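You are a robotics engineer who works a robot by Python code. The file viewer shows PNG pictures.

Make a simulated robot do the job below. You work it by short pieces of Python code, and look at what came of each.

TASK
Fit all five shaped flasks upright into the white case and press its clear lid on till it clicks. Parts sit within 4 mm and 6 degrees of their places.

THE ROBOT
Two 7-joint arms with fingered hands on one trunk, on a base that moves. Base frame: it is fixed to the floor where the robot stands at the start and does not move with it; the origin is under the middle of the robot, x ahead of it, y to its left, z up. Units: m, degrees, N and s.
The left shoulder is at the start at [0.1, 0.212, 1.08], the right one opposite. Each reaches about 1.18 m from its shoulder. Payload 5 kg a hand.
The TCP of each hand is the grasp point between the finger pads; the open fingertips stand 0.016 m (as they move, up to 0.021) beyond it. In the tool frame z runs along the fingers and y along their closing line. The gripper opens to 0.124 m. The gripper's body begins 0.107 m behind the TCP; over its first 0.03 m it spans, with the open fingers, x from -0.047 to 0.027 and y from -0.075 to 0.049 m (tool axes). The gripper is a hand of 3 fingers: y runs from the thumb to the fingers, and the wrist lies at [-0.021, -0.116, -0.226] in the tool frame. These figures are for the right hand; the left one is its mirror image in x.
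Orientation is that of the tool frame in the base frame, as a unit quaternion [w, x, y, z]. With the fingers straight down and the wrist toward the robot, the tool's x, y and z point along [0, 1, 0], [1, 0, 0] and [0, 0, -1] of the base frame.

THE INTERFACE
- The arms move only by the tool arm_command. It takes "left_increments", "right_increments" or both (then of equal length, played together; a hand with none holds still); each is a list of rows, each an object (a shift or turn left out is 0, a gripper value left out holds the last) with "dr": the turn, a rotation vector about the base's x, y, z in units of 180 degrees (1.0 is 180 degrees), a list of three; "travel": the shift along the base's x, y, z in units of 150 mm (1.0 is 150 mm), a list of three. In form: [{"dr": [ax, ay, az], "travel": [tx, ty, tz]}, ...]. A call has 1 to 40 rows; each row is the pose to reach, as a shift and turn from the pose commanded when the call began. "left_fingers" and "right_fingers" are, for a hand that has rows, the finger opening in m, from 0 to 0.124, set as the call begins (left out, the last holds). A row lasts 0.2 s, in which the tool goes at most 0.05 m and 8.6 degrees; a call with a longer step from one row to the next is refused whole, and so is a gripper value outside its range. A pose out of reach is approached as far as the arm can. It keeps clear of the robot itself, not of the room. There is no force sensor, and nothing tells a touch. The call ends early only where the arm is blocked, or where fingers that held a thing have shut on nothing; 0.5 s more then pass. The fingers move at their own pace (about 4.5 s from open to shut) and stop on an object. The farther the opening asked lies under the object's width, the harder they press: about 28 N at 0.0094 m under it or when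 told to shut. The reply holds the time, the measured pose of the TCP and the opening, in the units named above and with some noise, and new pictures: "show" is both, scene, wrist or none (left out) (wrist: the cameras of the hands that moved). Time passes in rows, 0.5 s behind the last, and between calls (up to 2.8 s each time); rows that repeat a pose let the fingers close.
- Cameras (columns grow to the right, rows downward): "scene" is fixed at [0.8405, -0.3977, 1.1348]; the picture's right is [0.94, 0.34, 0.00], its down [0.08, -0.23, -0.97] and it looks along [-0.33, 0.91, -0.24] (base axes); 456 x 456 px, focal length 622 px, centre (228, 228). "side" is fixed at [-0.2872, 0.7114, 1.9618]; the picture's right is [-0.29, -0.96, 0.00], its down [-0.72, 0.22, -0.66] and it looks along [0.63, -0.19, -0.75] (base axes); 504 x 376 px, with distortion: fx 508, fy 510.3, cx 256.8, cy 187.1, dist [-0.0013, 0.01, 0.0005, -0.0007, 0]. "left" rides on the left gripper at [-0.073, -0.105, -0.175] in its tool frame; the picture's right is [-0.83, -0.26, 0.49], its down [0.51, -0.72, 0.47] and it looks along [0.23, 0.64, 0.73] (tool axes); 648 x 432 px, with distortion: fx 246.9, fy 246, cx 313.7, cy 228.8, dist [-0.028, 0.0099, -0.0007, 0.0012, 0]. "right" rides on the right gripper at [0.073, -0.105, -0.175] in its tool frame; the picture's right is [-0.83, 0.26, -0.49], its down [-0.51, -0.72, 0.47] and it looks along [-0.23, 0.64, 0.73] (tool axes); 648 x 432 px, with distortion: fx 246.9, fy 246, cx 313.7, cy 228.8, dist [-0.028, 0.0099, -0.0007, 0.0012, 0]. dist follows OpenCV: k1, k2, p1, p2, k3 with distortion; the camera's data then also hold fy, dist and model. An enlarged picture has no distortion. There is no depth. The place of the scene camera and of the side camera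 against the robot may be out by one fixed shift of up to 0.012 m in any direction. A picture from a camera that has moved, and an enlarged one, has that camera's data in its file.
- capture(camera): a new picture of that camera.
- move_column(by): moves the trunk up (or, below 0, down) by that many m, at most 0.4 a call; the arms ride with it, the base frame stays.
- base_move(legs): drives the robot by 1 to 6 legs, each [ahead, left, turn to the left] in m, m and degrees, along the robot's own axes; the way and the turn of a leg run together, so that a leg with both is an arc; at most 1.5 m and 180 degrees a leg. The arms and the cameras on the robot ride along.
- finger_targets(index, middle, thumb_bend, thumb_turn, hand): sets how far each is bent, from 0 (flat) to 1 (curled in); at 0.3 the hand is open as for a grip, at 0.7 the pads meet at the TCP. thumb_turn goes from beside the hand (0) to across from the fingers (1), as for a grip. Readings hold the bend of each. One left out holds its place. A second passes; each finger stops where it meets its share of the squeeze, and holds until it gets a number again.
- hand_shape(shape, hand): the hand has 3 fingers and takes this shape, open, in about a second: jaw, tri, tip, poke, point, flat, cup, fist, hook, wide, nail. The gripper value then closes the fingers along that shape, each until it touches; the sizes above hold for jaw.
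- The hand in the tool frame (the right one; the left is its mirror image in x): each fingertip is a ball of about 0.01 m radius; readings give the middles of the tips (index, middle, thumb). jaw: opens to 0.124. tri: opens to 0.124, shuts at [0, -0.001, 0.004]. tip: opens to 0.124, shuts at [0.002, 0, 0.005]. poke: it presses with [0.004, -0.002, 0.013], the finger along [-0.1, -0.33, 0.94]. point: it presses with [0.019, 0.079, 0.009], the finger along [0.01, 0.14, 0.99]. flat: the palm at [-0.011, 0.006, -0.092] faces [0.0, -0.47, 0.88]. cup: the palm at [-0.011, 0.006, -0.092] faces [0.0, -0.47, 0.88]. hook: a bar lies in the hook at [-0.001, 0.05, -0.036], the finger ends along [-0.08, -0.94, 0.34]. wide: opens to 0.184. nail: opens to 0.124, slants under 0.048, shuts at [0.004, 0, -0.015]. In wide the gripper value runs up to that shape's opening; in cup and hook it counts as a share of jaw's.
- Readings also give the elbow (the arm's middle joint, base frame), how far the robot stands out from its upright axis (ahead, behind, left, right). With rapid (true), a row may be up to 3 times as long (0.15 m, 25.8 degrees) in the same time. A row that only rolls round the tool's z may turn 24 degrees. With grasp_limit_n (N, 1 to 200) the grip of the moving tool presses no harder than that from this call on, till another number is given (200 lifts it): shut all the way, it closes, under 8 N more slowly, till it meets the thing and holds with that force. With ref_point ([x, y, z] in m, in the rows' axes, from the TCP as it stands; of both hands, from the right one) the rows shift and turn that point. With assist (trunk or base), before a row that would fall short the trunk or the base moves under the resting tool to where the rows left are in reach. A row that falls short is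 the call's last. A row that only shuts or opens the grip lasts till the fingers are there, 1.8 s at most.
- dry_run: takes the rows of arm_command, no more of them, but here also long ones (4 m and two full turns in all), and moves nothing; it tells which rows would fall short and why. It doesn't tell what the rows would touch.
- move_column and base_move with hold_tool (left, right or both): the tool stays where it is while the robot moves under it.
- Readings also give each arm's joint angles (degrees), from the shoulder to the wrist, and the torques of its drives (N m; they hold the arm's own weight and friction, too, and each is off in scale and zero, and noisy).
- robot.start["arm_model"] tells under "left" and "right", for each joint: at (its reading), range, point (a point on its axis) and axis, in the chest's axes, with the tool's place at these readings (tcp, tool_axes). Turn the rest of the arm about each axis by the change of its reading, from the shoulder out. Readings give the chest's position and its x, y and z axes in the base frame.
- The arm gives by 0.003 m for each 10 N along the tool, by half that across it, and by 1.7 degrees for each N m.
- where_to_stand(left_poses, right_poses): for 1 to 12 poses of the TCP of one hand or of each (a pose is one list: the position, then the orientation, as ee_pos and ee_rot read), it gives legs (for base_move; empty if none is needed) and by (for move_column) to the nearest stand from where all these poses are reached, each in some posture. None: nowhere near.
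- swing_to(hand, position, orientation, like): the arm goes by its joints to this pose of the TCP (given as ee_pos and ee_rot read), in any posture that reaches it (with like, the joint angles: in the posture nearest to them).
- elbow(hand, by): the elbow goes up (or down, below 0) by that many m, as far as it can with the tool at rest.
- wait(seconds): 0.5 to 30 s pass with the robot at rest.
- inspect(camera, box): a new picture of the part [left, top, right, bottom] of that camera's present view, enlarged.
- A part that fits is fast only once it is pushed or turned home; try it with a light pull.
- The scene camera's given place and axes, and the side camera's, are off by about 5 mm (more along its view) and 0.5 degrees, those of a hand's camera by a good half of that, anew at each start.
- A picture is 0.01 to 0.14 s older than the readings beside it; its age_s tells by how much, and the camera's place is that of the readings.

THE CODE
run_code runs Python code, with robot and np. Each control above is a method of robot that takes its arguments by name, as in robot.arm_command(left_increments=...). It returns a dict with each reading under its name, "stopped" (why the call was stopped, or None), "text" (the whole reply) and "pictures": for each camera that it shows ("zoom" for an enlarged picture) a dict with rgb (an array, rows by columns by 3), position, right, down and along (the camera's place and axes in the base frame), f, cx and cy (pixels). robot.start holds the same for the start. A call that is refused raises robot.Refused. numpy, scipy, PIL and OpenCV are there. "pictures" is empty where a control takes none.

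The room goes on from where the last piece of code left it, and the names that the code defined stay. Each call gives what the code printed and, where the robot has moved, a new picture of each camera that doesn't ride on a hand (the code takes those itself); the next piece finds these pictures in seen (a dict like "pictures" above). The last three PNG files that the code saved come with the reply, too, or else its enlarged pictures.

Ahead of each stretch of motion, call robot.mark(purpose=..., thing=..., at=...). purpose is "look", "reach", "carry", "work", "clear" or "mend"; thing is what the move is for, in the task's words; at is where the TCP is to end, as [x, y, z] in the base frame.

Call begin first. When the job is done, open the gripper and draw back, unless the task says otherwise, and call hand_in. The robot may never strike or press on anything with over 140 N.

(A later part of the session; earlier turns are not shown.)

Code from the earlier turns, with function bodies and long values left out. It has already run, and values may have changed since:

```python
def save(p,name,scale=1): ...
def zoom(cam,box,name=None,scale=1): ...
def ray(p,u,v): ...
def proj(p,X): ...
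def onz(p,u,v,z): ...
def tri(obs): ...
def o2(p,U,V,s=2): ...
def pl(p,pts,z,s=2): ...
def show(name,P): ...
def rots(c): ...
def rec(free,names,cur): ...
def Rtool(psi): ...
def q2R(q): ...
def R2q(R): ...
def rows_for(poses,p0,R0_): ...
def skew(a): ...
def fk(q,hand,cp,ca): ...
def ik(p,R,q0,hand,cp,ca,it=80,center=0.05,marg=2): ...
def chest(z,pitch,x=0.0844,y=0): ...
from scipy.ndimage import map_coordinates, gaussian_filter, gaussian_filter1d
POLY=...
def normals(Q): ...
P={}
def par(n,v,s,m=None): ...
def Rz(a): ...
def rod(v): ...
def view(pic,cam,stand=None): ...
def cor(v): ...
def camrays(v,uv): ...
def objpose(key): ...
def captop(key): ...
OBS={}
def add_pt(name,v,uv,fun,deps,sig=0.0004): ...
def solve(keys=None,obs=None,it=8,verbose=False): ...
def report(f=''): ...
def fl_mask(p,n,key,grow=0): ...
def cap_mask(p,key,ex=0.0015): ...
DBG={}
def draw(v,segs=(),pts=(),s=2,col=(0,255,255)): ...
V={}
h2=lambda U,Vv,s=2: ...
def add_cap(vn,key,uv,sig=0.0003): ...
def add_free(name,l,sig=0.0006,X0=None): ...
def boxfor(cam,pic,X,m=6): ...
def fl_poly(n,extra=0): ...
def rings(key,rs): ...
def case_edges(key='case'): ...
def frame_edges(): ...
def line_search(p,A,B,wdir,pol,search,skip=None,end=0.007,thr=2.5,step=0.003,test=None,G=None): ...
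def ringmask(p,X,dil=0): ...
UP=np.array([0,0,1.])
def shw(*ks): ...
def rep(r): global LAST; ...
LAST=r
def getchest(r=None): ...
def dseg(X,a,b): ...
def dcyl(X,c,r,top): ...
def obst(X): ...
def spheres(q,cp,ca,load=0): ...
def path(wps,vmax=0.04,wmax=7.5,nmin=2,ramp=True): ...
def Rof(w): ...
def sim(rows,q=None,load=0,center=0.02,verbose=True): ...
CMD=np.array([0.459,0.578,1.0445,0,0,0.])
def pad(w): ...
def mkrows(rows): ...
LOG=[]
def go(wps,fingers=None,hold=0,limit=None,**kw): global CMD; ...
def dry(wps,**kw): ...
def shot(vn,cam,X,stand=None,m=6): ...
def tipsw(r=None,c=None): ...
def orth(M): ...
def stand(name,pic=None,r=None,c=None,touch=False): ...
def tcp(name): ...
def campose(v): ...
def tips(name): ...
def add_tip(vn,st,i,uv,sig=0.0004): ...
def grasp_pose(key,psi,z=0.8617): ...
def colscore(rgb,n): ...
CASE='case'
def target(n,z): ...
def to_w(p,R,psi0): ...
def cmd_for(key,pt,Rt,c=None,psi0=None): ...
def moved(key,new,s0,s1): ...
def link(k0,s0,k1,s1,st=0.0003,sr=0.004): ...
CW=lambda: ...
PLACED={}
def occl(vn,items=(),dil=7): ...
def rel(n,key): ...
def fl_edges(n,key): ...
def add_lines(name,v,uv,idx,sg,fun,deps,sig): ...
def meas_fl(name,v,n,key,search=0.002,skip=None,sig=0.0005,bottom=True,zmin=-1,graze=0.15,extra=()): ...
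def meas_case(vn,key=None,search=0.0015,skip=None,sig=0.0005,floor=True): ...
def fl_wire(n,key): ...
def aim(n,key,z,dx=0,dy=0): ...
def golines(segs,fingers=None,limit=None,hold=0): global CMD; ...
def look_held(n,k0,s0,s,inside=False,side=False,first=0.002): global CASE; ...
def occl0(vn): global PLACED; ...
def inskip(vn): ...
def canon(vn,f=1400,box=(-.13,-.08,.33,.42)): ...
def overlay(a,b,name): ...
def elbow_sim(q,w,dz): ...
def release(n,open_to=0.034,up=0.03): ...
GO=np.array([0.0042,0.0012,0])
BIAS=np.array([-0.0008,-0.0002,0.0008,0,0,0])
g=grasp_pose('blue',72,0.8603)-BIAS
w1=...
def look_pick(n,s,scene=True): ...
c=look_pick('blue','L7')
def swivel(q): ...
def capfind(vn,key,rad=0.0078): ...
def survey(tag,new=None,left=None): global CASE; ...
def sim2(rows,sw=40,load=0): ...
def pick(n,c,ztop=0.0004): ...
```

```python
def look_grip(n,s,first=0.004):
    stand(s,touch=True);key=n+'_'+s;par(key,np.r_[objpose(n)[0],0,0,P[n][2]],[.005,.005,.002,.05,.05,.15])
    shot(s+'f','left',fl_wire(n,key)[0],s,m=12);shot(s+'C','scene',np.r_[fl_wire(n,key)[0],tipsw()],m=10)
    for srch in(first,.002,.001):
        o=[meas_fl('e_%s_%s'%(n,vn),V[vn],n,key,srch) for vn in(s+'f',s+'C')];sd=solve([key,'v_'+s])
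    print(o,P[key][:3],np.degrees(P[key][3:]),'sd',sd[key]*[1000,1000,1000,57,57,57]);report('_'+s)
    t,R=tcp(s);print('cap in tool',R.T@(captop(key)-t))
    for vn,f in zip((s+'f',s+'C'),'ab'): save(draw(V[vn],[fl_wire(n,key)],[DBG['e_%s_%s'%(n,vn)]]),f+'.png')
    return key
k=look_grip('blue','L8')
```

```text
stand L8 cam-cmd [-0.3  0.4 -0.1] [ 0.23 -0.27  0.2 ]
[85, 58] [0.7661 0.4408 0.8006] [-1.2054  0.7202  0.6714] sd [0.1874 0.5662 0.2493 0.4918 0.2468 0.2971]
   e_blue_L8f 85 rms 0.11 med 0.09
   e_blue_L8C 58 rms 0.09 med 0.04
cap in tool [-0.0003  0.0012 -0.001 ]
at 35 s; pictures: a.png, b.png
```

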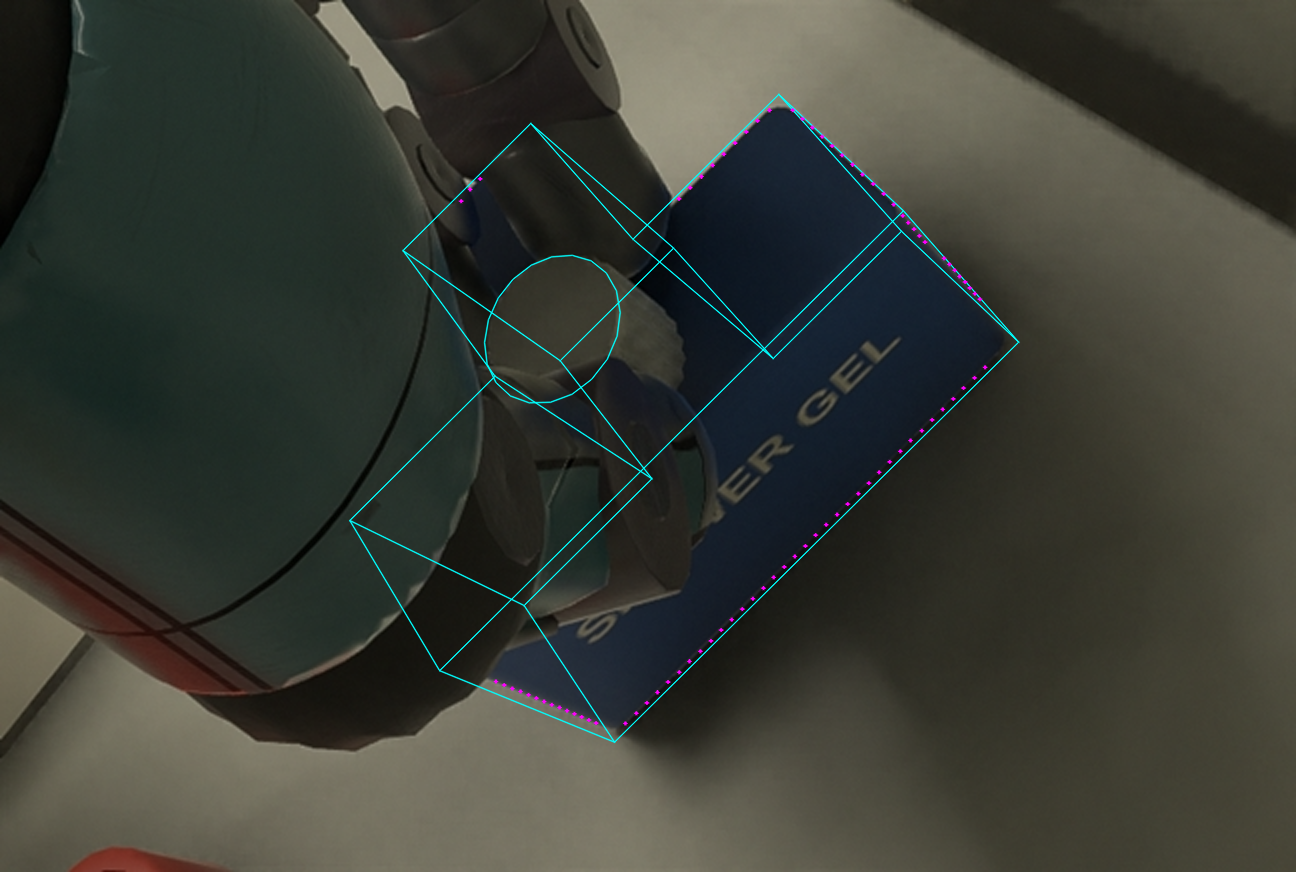

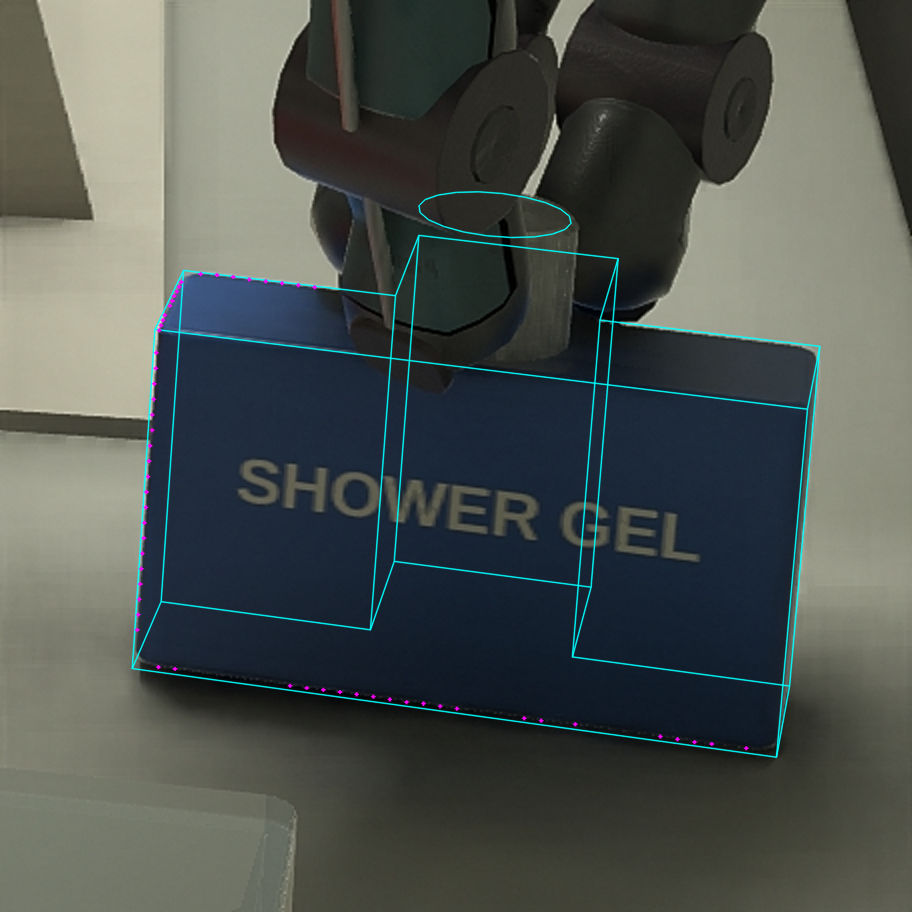

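```python
n='blue';h=cmd_for(k,*target(n,0.841),psi0=-100);print(h)
wp=[CMD+[-.002,-.002,.03,0,0,0],[0.735,0.395,0.965,66,0,0],[0.59,0.39,1.05,25,0,0],[0.48,0.58,1.07,-25,0,0],[0.415,0.79,1.02,-75,h[4],h[5]],h+[0,0,.05,0,0,0],h]
rows=path([CMD]+wp);sim(rows,load=.045);sim2(rows,40,.045);dry(wp)
```

```text
[   0.3949    0.8673    0.8996 -100.4799   -1.2893    0.5562]
30 rows; margin 9 err 0.0000 {'card': (0.054, 'load', 29), 'mister': (0.043, 'load', 16), 'rods': (0.14, 'f55', 0), 'wall': (0.031, 'load', 0)} q [  67.   69.  -85.   24.  128. -103. -150.] elbow [0.19 0.65 1.26]
swivel 40 {'card': (0.054, 'load', 29), 'mister': (0.043, 'load', 16), 'rods': (0.134, 'f55', 0), 'wall': (0.031, 'load', 0)}
every row is in reach
at 35 s; pictures: scene, side
```

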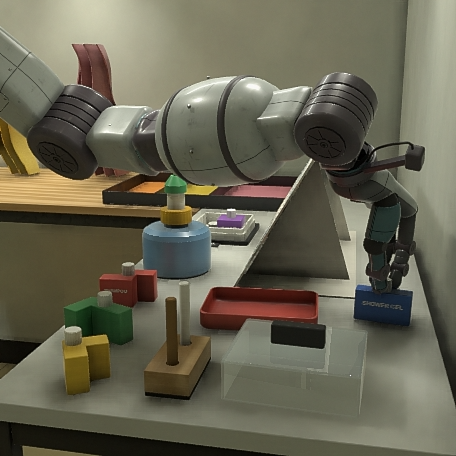

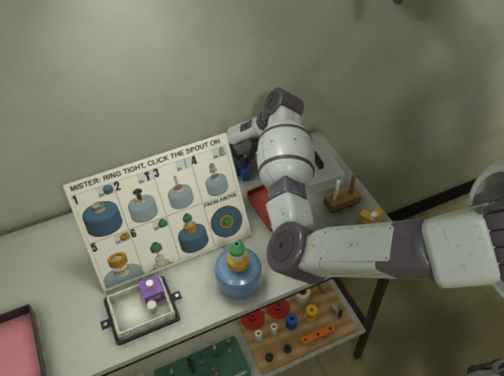

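```python
robot.mark(purpose='carry',thing='blue flask',at=[round(h[0],3),round(h[1],3),0.863])
r=go(wp)
k=look_held(n,k,'L8','L9',side=True,first=0.003)
save(draw(V['L9S'],[fl_wire(n,k)],[DBG['e_blue_L9S']]),'b.png')
```

```text
stopped: None | t 41.5 pos [0.3946, 0.8669, 0.8988] rot [0.012, 0.996, -0.09, -0.004] gap 0.0089
  q [49.1, 64.0, -25.4, 24.5, 85.9, -112.2, -147.1] elbow [0.1798, 0.6367, 1.2178] chest [-0.0067, 0.0008, 1.3748] 
  tips [[-0.0087, 0.0153, 0.0043], [0.0167, 0.006, 0.0043], [0.0001, -0.0151, 0.0028]] [0.67, 0.71, 0.66, 1.0] 
  tq [29.09, 45.48, 11.25, 2.96, 0.77, -1.33, 0.13]
  rows 30 cmd [   0.3949    0.8673    0.8996 -100.4799   -1.2893    0.5562] err mm [-0.3 -0.4 -0.8] deg [-0.04  0.03  0.15]
stand L9 cam-cmd [-0.3 -0.6  0.1] [0.02 0.08 0.19]
[54, 100, 60, (106, 87)] sd [0.086  0.1148 0.0693 0.2168 0.1453 0.1659]
   e_blue_L9f 54 rms 0.32 med 0.11
   e_blue_L9C 100 rms 0.18 med 0.12
   e_blue_L9S 60 rms 0.14 med 0.11
   case_L9c 106 rms 0.48 med 0.16
   frame_L9c 87 rms 0.26 med 0.21
case [0.3882 0.8119 0.143 ] 8.191501491393186
blue_L9 offset from aim (case axes) mm [-0.1   0.33 35.5 ] deg [ 1.57  0.23 -3.22]
cap in tool [-0.0004  0.0021 -0.0003] tcp-cmd [ 0.2542 -0.8517 -0.4714]
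at 42 s; pictures: scene, side, a.png, c.png, b.png
```

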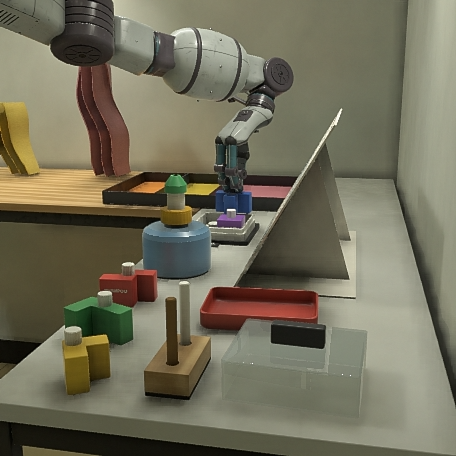

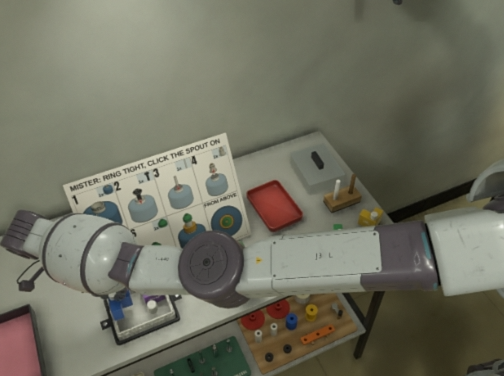

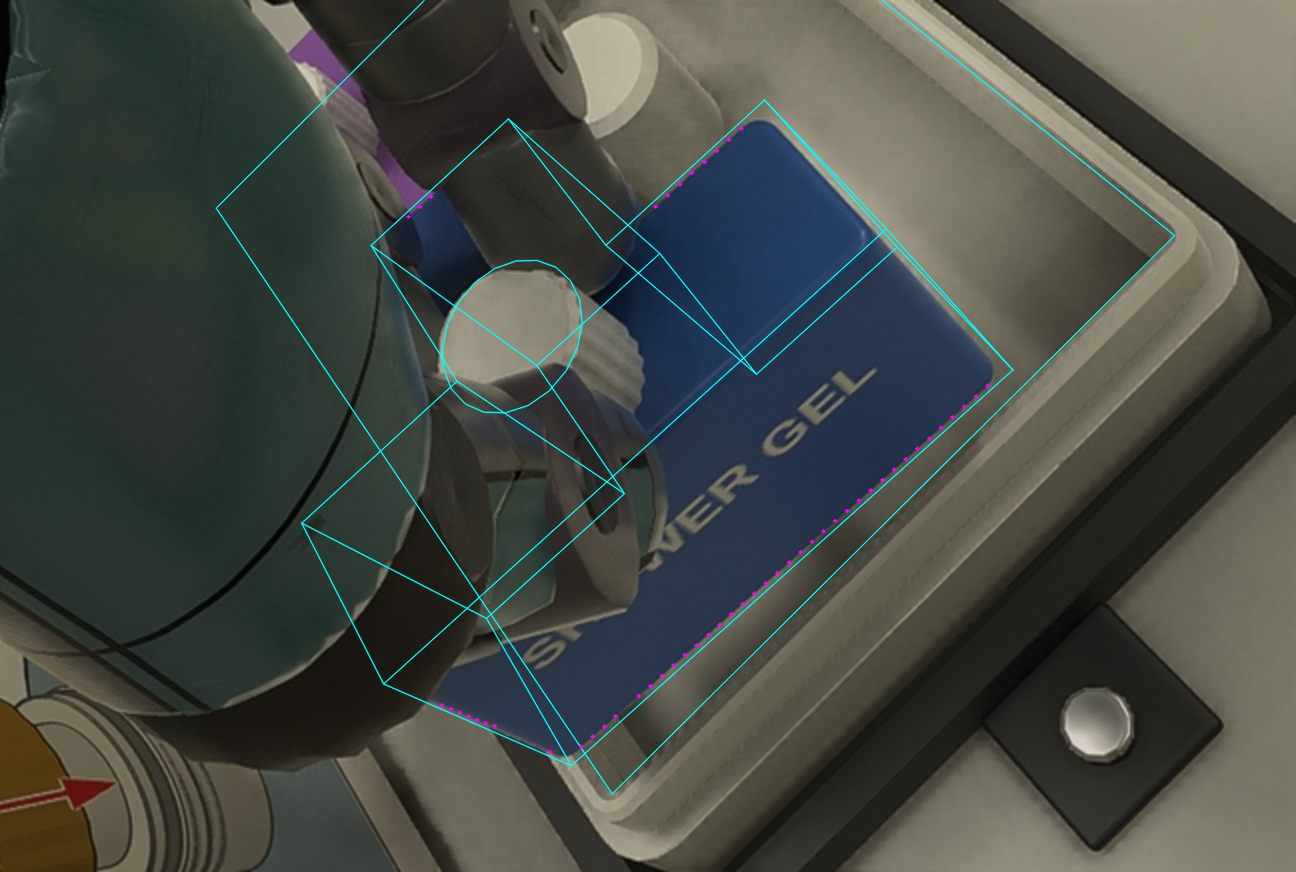

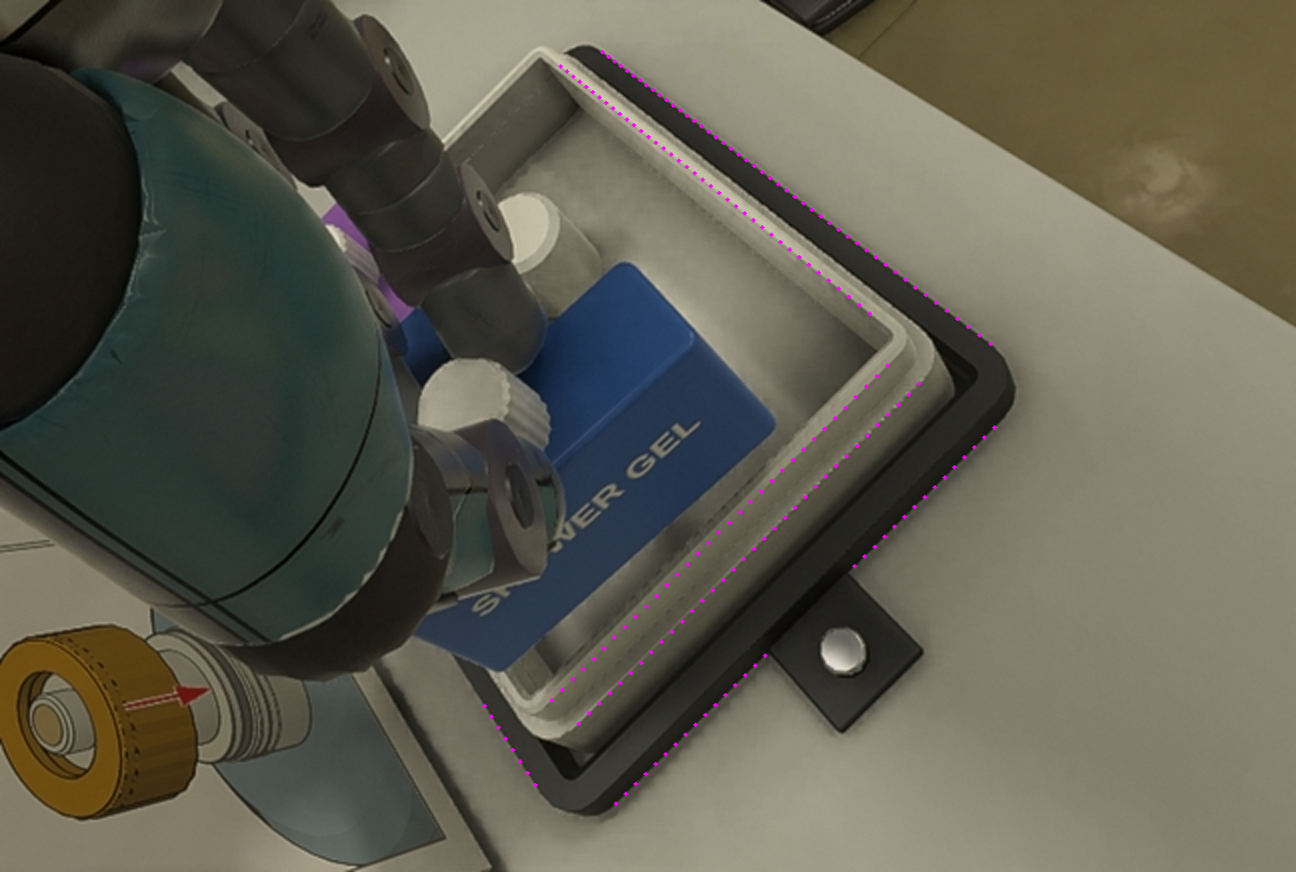

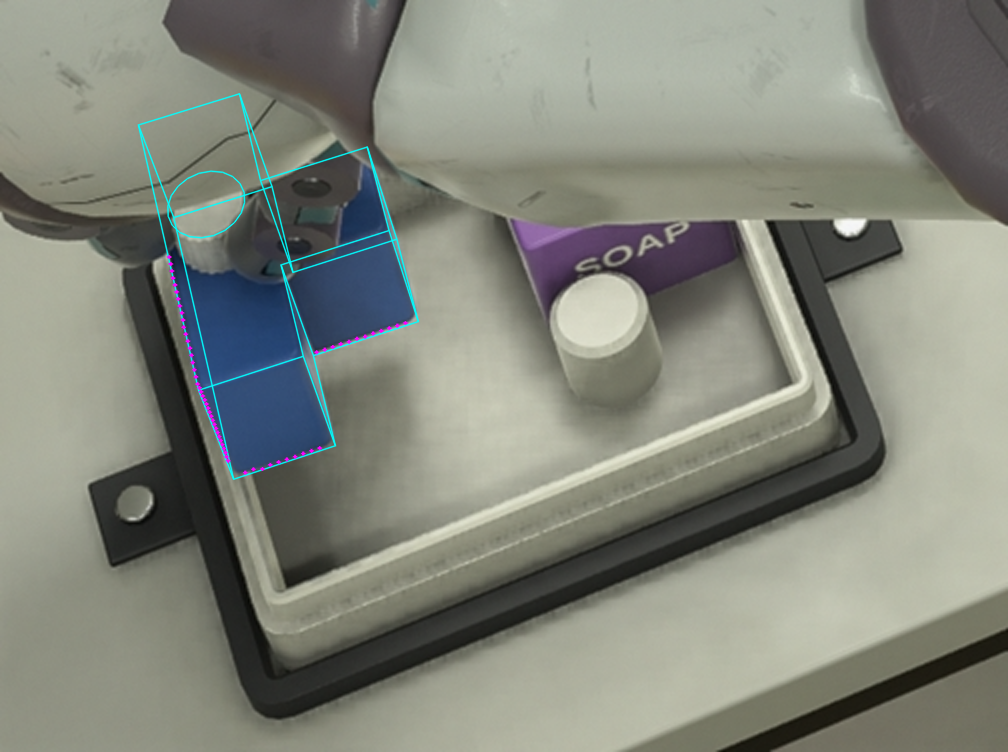

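```python
def remeas(n,key,s,vs,srch=0.001):
    o=[meas_fl('e_%s_%s'%(n,vn),V[vn],n,key,srch,skip=occl0(vn) if vn[-1]=='C' else None) for vn in vs]
    o+=[meas_case(s+'c',search=srch,skip=occl(s+'c',[(n,key)]),floor=False)];return o
for srch in(.002,.001):
    print(remeas(n,k,'L9',['L9f','L9C','L9S'],srch));sd=solve()
report('_L9');rel(n,k);print(P['dim']*1000,P['cdim']*1000,P['fdim']*1000);shw('cam_left','v_L9',CASE,'frame')
save(draw(V['L9f'],[fl_wire(n,k)],[DBG['e_blue_L9f']]),'a.png');save(draw(V['L9C'],[fl_wire(n,k)],[DBG['e_blue_L9C']]),'b.png')
save(draw(V['L9c'],[case_edges(CASE)[:2]],[DBG['case_L9c']]),'c.png')
```

```text
[71, 99, 59, (105, 87)]
[58, 99, 60, (105, 87)]
   e_blue_L9f 58 rms 0.36 med 0.14
   e_blue_L9C 99 rms 0.21 med 0.10
   e_blue_L9S 60 rms 0.10 med 0.05
   case_L9c 105 rms 0.25 med 0.14
   frame_L9c 87 rms 0.16 med 0.13
blue_L9 offset from aim (case axes) mm [-0.03  0.01 35.49] deg [ 1.43  0.21 -3.16]
[25.9929  0.7058 43.9144  1.1612  9.     15.8033  1.981   3.25  ] [52.5885 65.386  31.7677  3.0831  4.1999 21.4742  6.4211  0.9723] [67.942  81.2078  9.2822]
cam_left [-0.0037  0.0026  0.0032 -0.0048  0.0024  0.0032] +- [0.0004 0.0004 0.0004 0.0012 0.0014 0.0011] yaw 0.19
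v_L9 [ 0.0002 -0.0003 -0.0005  0.0012  0.0006  0.0003] +- [0.0004 0.0004 0.0003 0.0016 0.0015 0.0012] yaw 0.02
case_A [0.3881 0.8124 0.1431] +- [0.0003 0.0003 0.0013] yaw 8.20
frame [0.3884 0.8122 0.1431] +- [0.0003 0.0003 0.001 ] yaw 8.20
at 42 s; pictures: a.png, b.png, c.png
```

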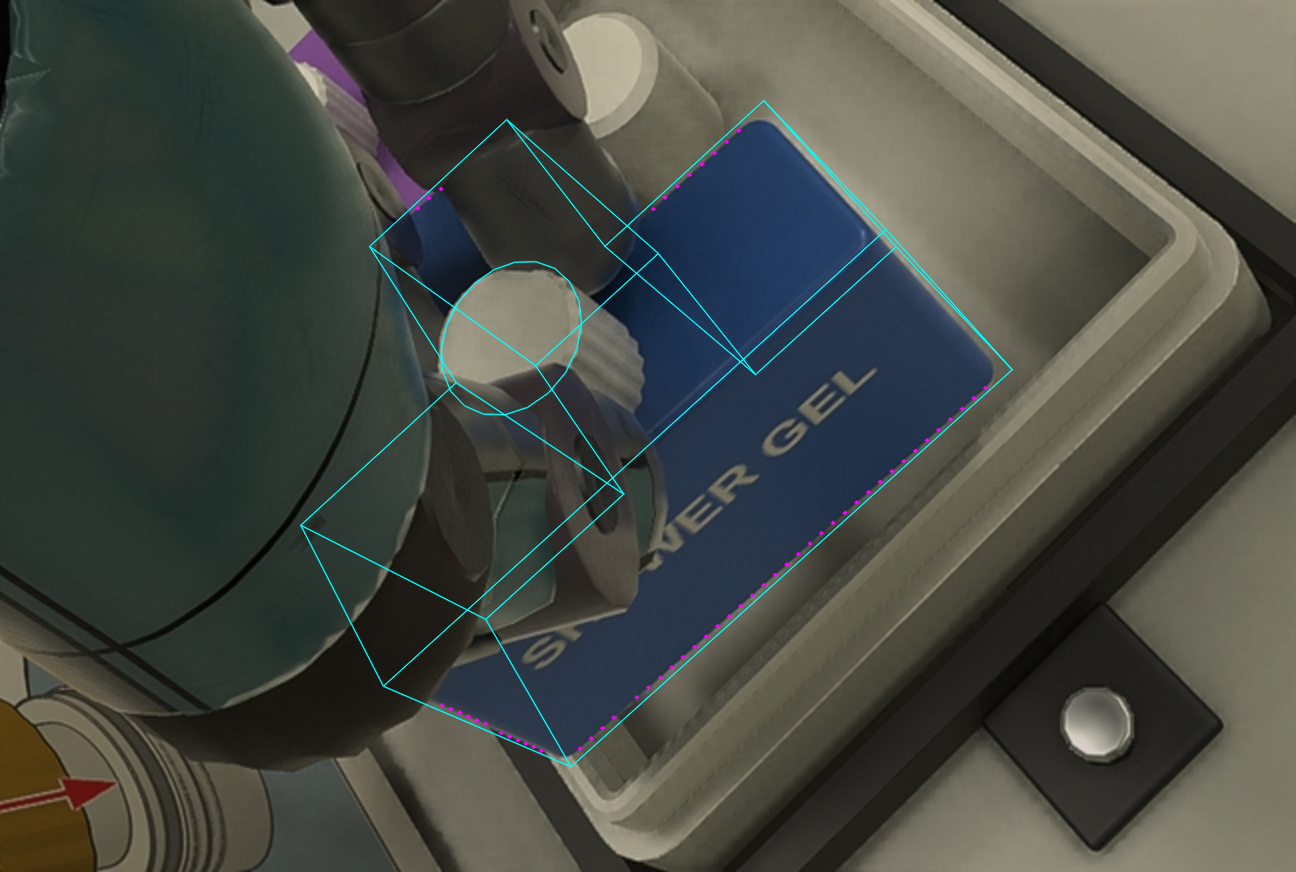

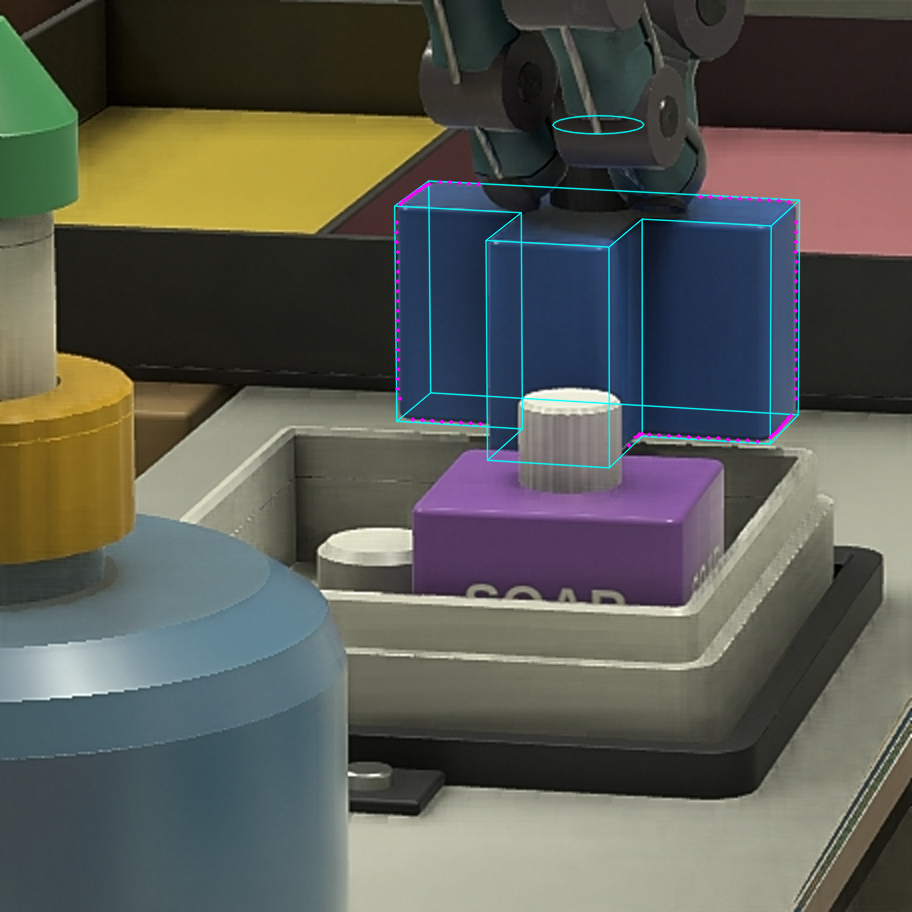

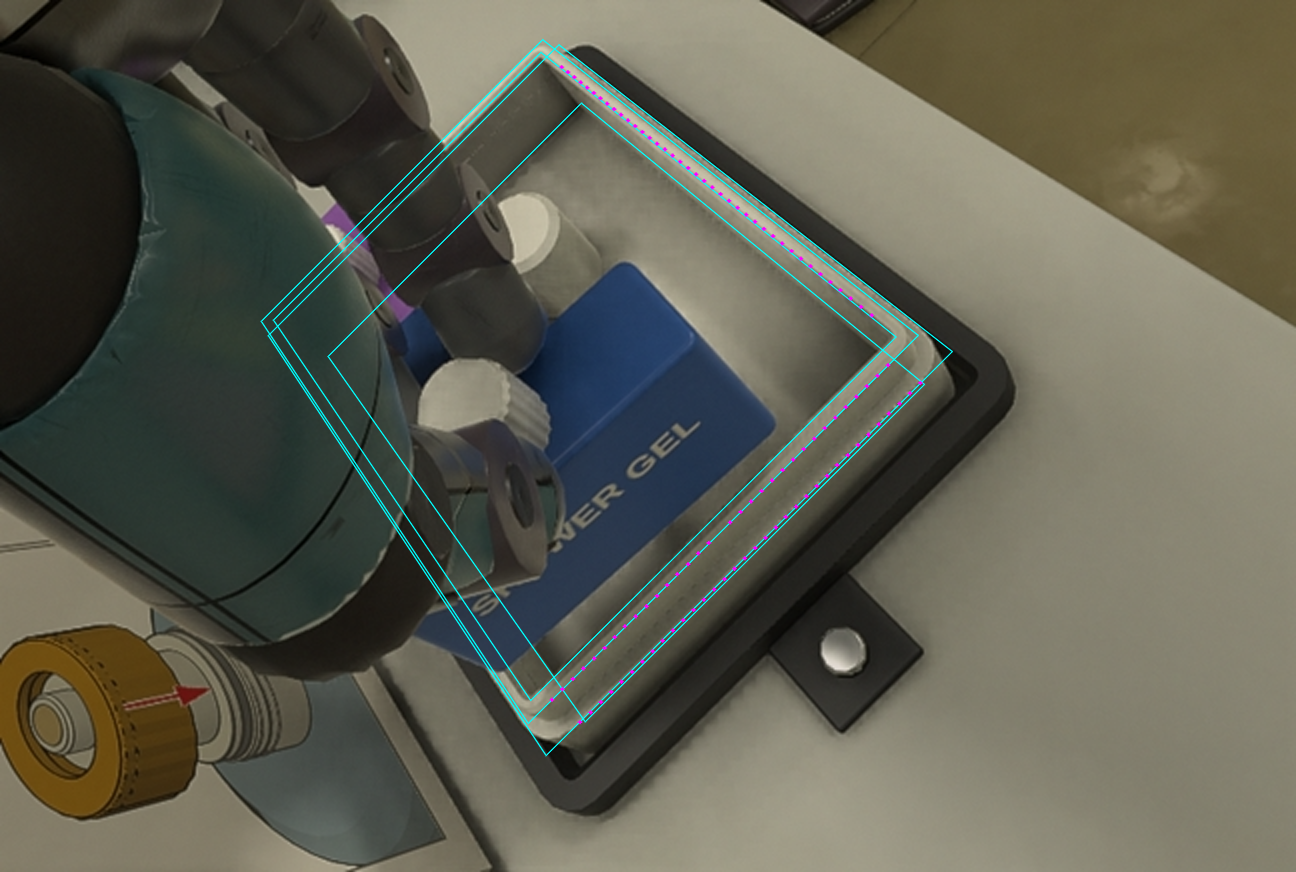

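```python
for o in [o for o in OBS if '_L9' in o]: OBS.pop(o)
k=look_held(n,k,'L9','L10',side=True,first=0.002)
print([V[v]['pic']['age_s'] for v in('L9f','L9c','L9C','L9S','L10f','L10c','L10C','L10S')])
overlay('L9f','L10f','b.png');overlay('L8f','L10f','c.png')
```

```text
stand L10 cam-cmd [-0.3 -0.6  0.1] [0.02 0.08 0.19]
[57, 99, 59, (103, 87)] sd [0.0864 0.1143 0.0696 0.2154 0.145  0.1657]
   e_blue_L10f 57 rms 0.32 med 0.11
   e_blue_L10C 99 rms 0.21 med 0.11
   e_blue_L10S 59 rms 0.09 med 0.02
   case_L10c 103 rms 0.25 med 0.14
   frame_L10c 87 rms 0.16 med 0.17
case [0.3881 0.8124 0.1431] 8.200612855284232
blue_L10 offset from aim (case axes) mm [-0.04 -0.05 35.51] deg [ 1.39  0.23 -3.21]
cap in tool [-0.0001  0.0019 -0.0005] tcp-cmd [-0.0526 -0.701  -0.6357]
[0.015, 0.015, 0.09, 0.114, 0.015, 0.015, 0.09, 0.114]
at 42 s; pictures: a.png, b.png, c.png
```

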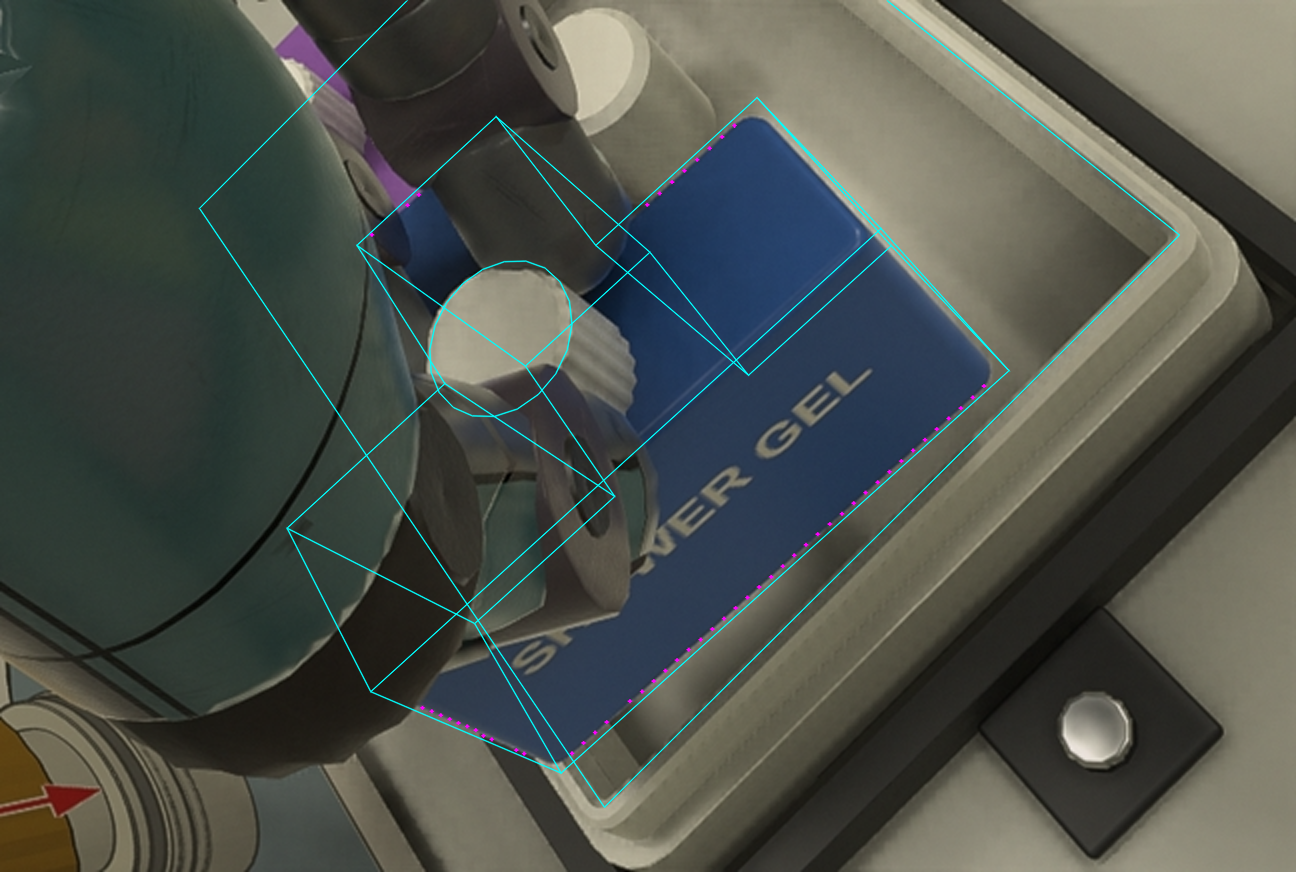

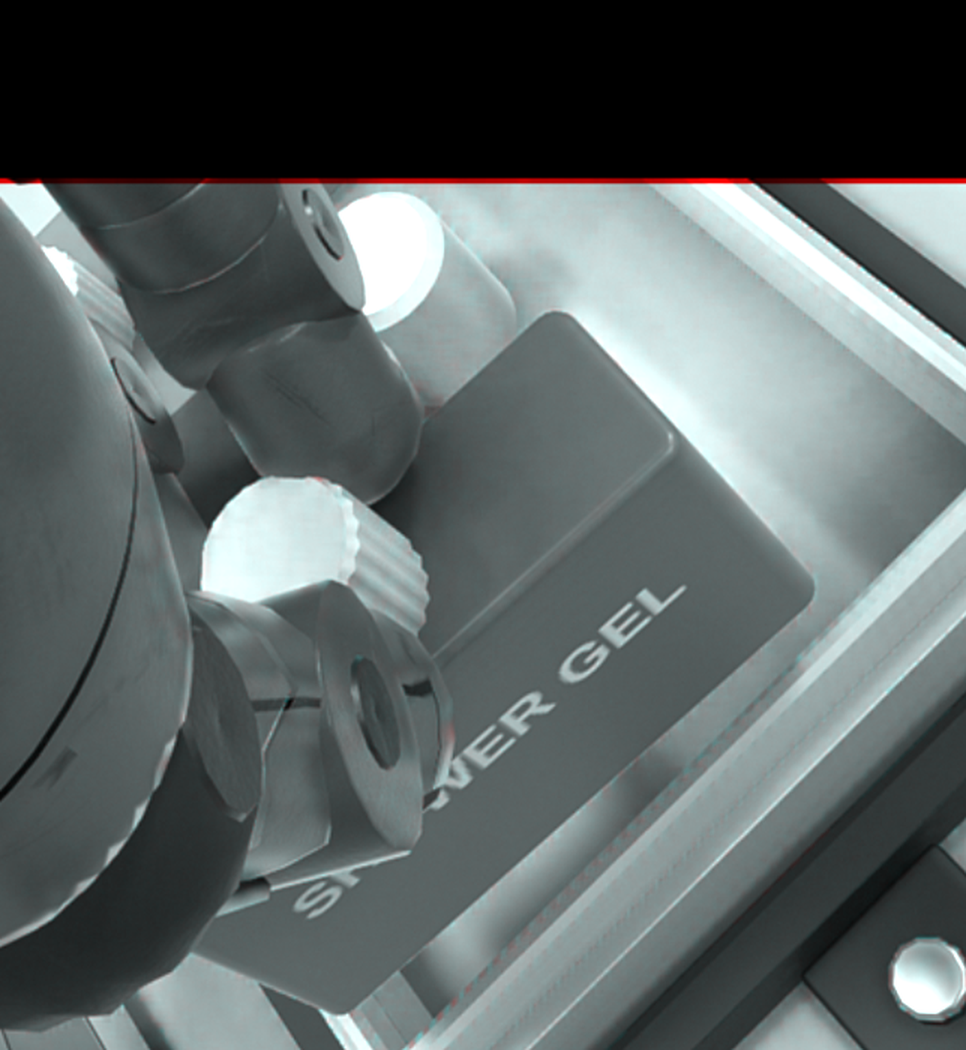

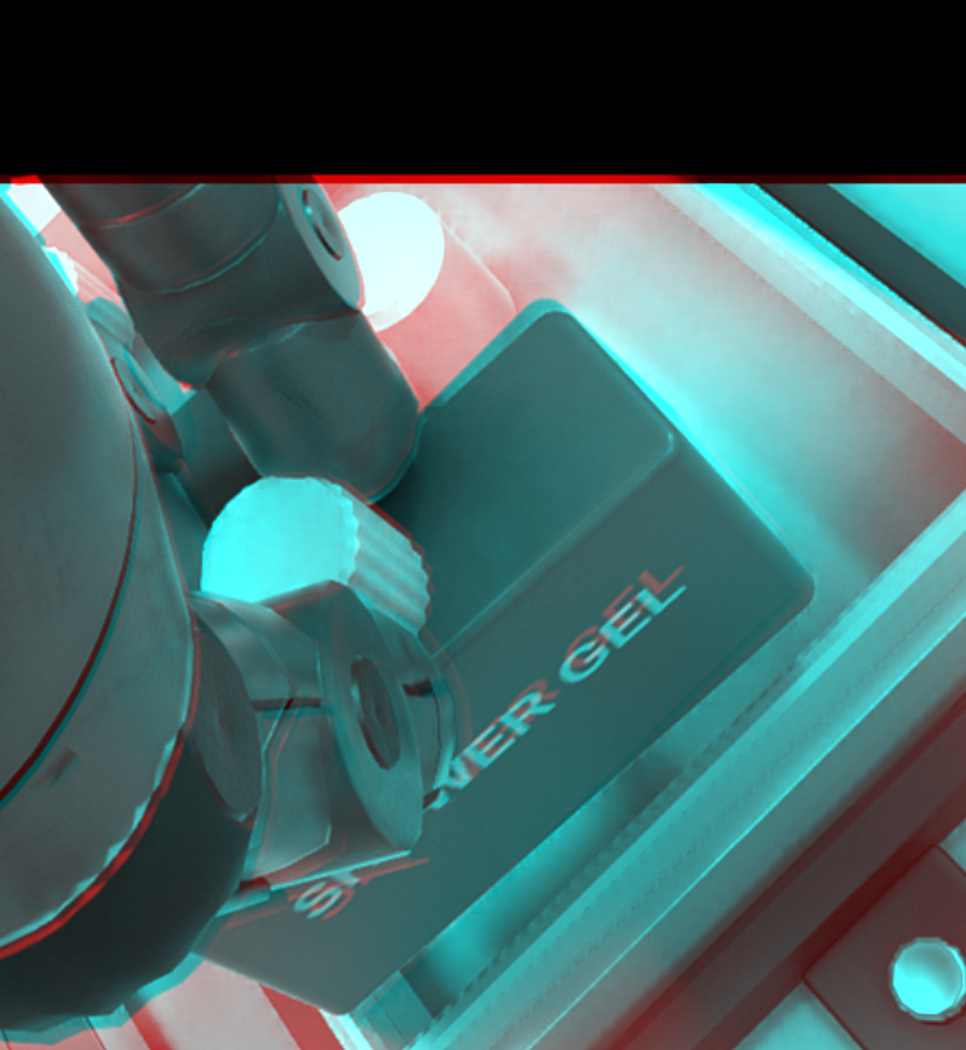

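```python
for o in [o for o in OBS if '_L10' in o]+['e_purple_C5','e_purple_C4p','tip0_C1t','tip2_C1t','tip0_C2p','tip1_C2p','tip2_C2p']: OBS.pop(o)
r=robot.wait(seconds=0.5);rep(r)
k=look_held(n,k,'L10','L11',side=True,first=0.002)
for srch in(.0015,.001):
    print(remeas(n,k,'L11',['L11f','L11C','L11S'],srch));sd=solve()
report('_L11');report('case_');report('frame_');rel(n,k);print(P['dim']*1000,P['cdim']*1000,P['fdim']*1000);shw('cam_left','v_L11',CASE,'frame')
save(draw(V['L11f'],[fl_wire(n,k)],[DBG['e_blue_L11f']]),'a.png')
```

```text
stopped: None | t 42.0 pos [0.3943, 0.8671, 0.8987] rot [0.01, 0.996, -0.09, -0.004] gap 0.0088
  q [49.0, 64.0, -25.4, 24.5, 85.9, -112.2, -147.0] elbow [0.179, 0.6338, 1.2205] chest [-0.0069, 0.0009, 1.3749] 
  tips [[-0.0087, 0.0153, 0.0043], [0.0167, 0.006, 0.0043], [0.0001, -0.0151, 0.0028]] [0.67, 0.71, 0.66, 1.0] 
  tq [29.21, 46.27, 10.9, 3.22, 0.68, -1.45, 0.12]
stand L11 cam-cmd [-0.5 -0.5  0. ] [0.08 0.12 0.2 ]
[70, 100, 60, (97, 86)] sd [0.0847 0.113  0.0692 0.2147 0.1401 0.1595]
   e_blue_L11f 70 rms 0.22 med 0.11
   e_blue_L11C 100 rms 0.23 med 0.08
   e_blue_L11S 60 rms 0.08 med 0.05
   case_L11c 97 rms 0.29 med 0.12
   frame_L11c 86 rms 0.16 med 0.12
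case [0.3881 0.8124 0.1431] 8.200612855284232
blue_L11 offset from aim (case axes) mm [ 0.28  0.52 36.15] deg [ 1.6   0.34 -3.4 ]
cap in tool [ 0.0006  0.0017 -0.0009] tcp-cmd [-0.4071 -0.4254 -0.3481]
[59, 100, 60, (97, 86)]
[71, 100, 60, (97, 87)]
   e_blue_L11f 71 rms 0.19 med 0.12
   e_blue_L11C 100 rms 0.25 med 0.07
   e_blue_L11S 60 rms 0.10 med 0.03
   case_L11c 97 rms 0.26 med 0.13
   frame_L11c 87 rms 0.15 med 0.10
   case_scase 159 rms 0.15 med 0.13
   case_ccase 200 rms 0.15 med 0.11
   case_lcase 147 rms 0.04 med 0.02
   case_L5c 141 rms 0.08 med 0.05
   case_L6c 146 rms 0.24 med 0.24
   case_L6C 106 rms 0.12 med 0.08
   case_AS 109 rms 0.14 med 0.07
   case_AC 155 rms 0.11 med 0.08
   case_L11c 97 rms 0.26 med 0.13
   frame_scase 109 rms 0.12 med 0.08
   frame_ccase 62 rms 0.04 med 0.03
   frame_lcase 62 rms 0.08 med 0.07
   frame_L5c 78 rms 0.09 med 0.06
   frame_L6c 81 rms 0.09 med 0.06
   frame_L6C 64 rms 0.06 med 0.04
   frame_AS 102 rms 0.10 med 0.09
   frame_AC 63 rms 0.06 med 0.03
   frame_L11c 87 rms 0.15 med 0.10
blue_L11 offset from aim (case axes) mm [ 0.25  0.49 36.22] deg [ 1.52  0.32 -3.38]
[25.987   0.7193 43.9485  1.0535  9.     15.8369  2.0345  3.1829] [52.694  65.5446 31.7377  2.8804  4.1575 21.4739  6.2423  0.9726] [67.8711 81.1599  9.8992]
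cam_left [-0.0036  0.0021  0.0031 -0.0055  0.0018  0.0029] +- [0.0004 0.0004 0.0004 0.0013 0.0014 0.0012] yaw 0.17
v_L11 [ 0.0001 -0.0002 -0.      0.0012 -0.0004  0.0006] +- [0.0004 0.0004 0.0003 0.0016 0.0014 0.0012] yaw 0.04
case_A [0.3881 0.8122 0.1436] +- [0.0003 0.0003 0.0013] yaw 8.23
frame [0.3885 0.812  0.1438] +- [0.0003 0.0003 0.0011] yaw 8.24
at 42 s; pictures: scene, side, b.png, c.png, a.png
```

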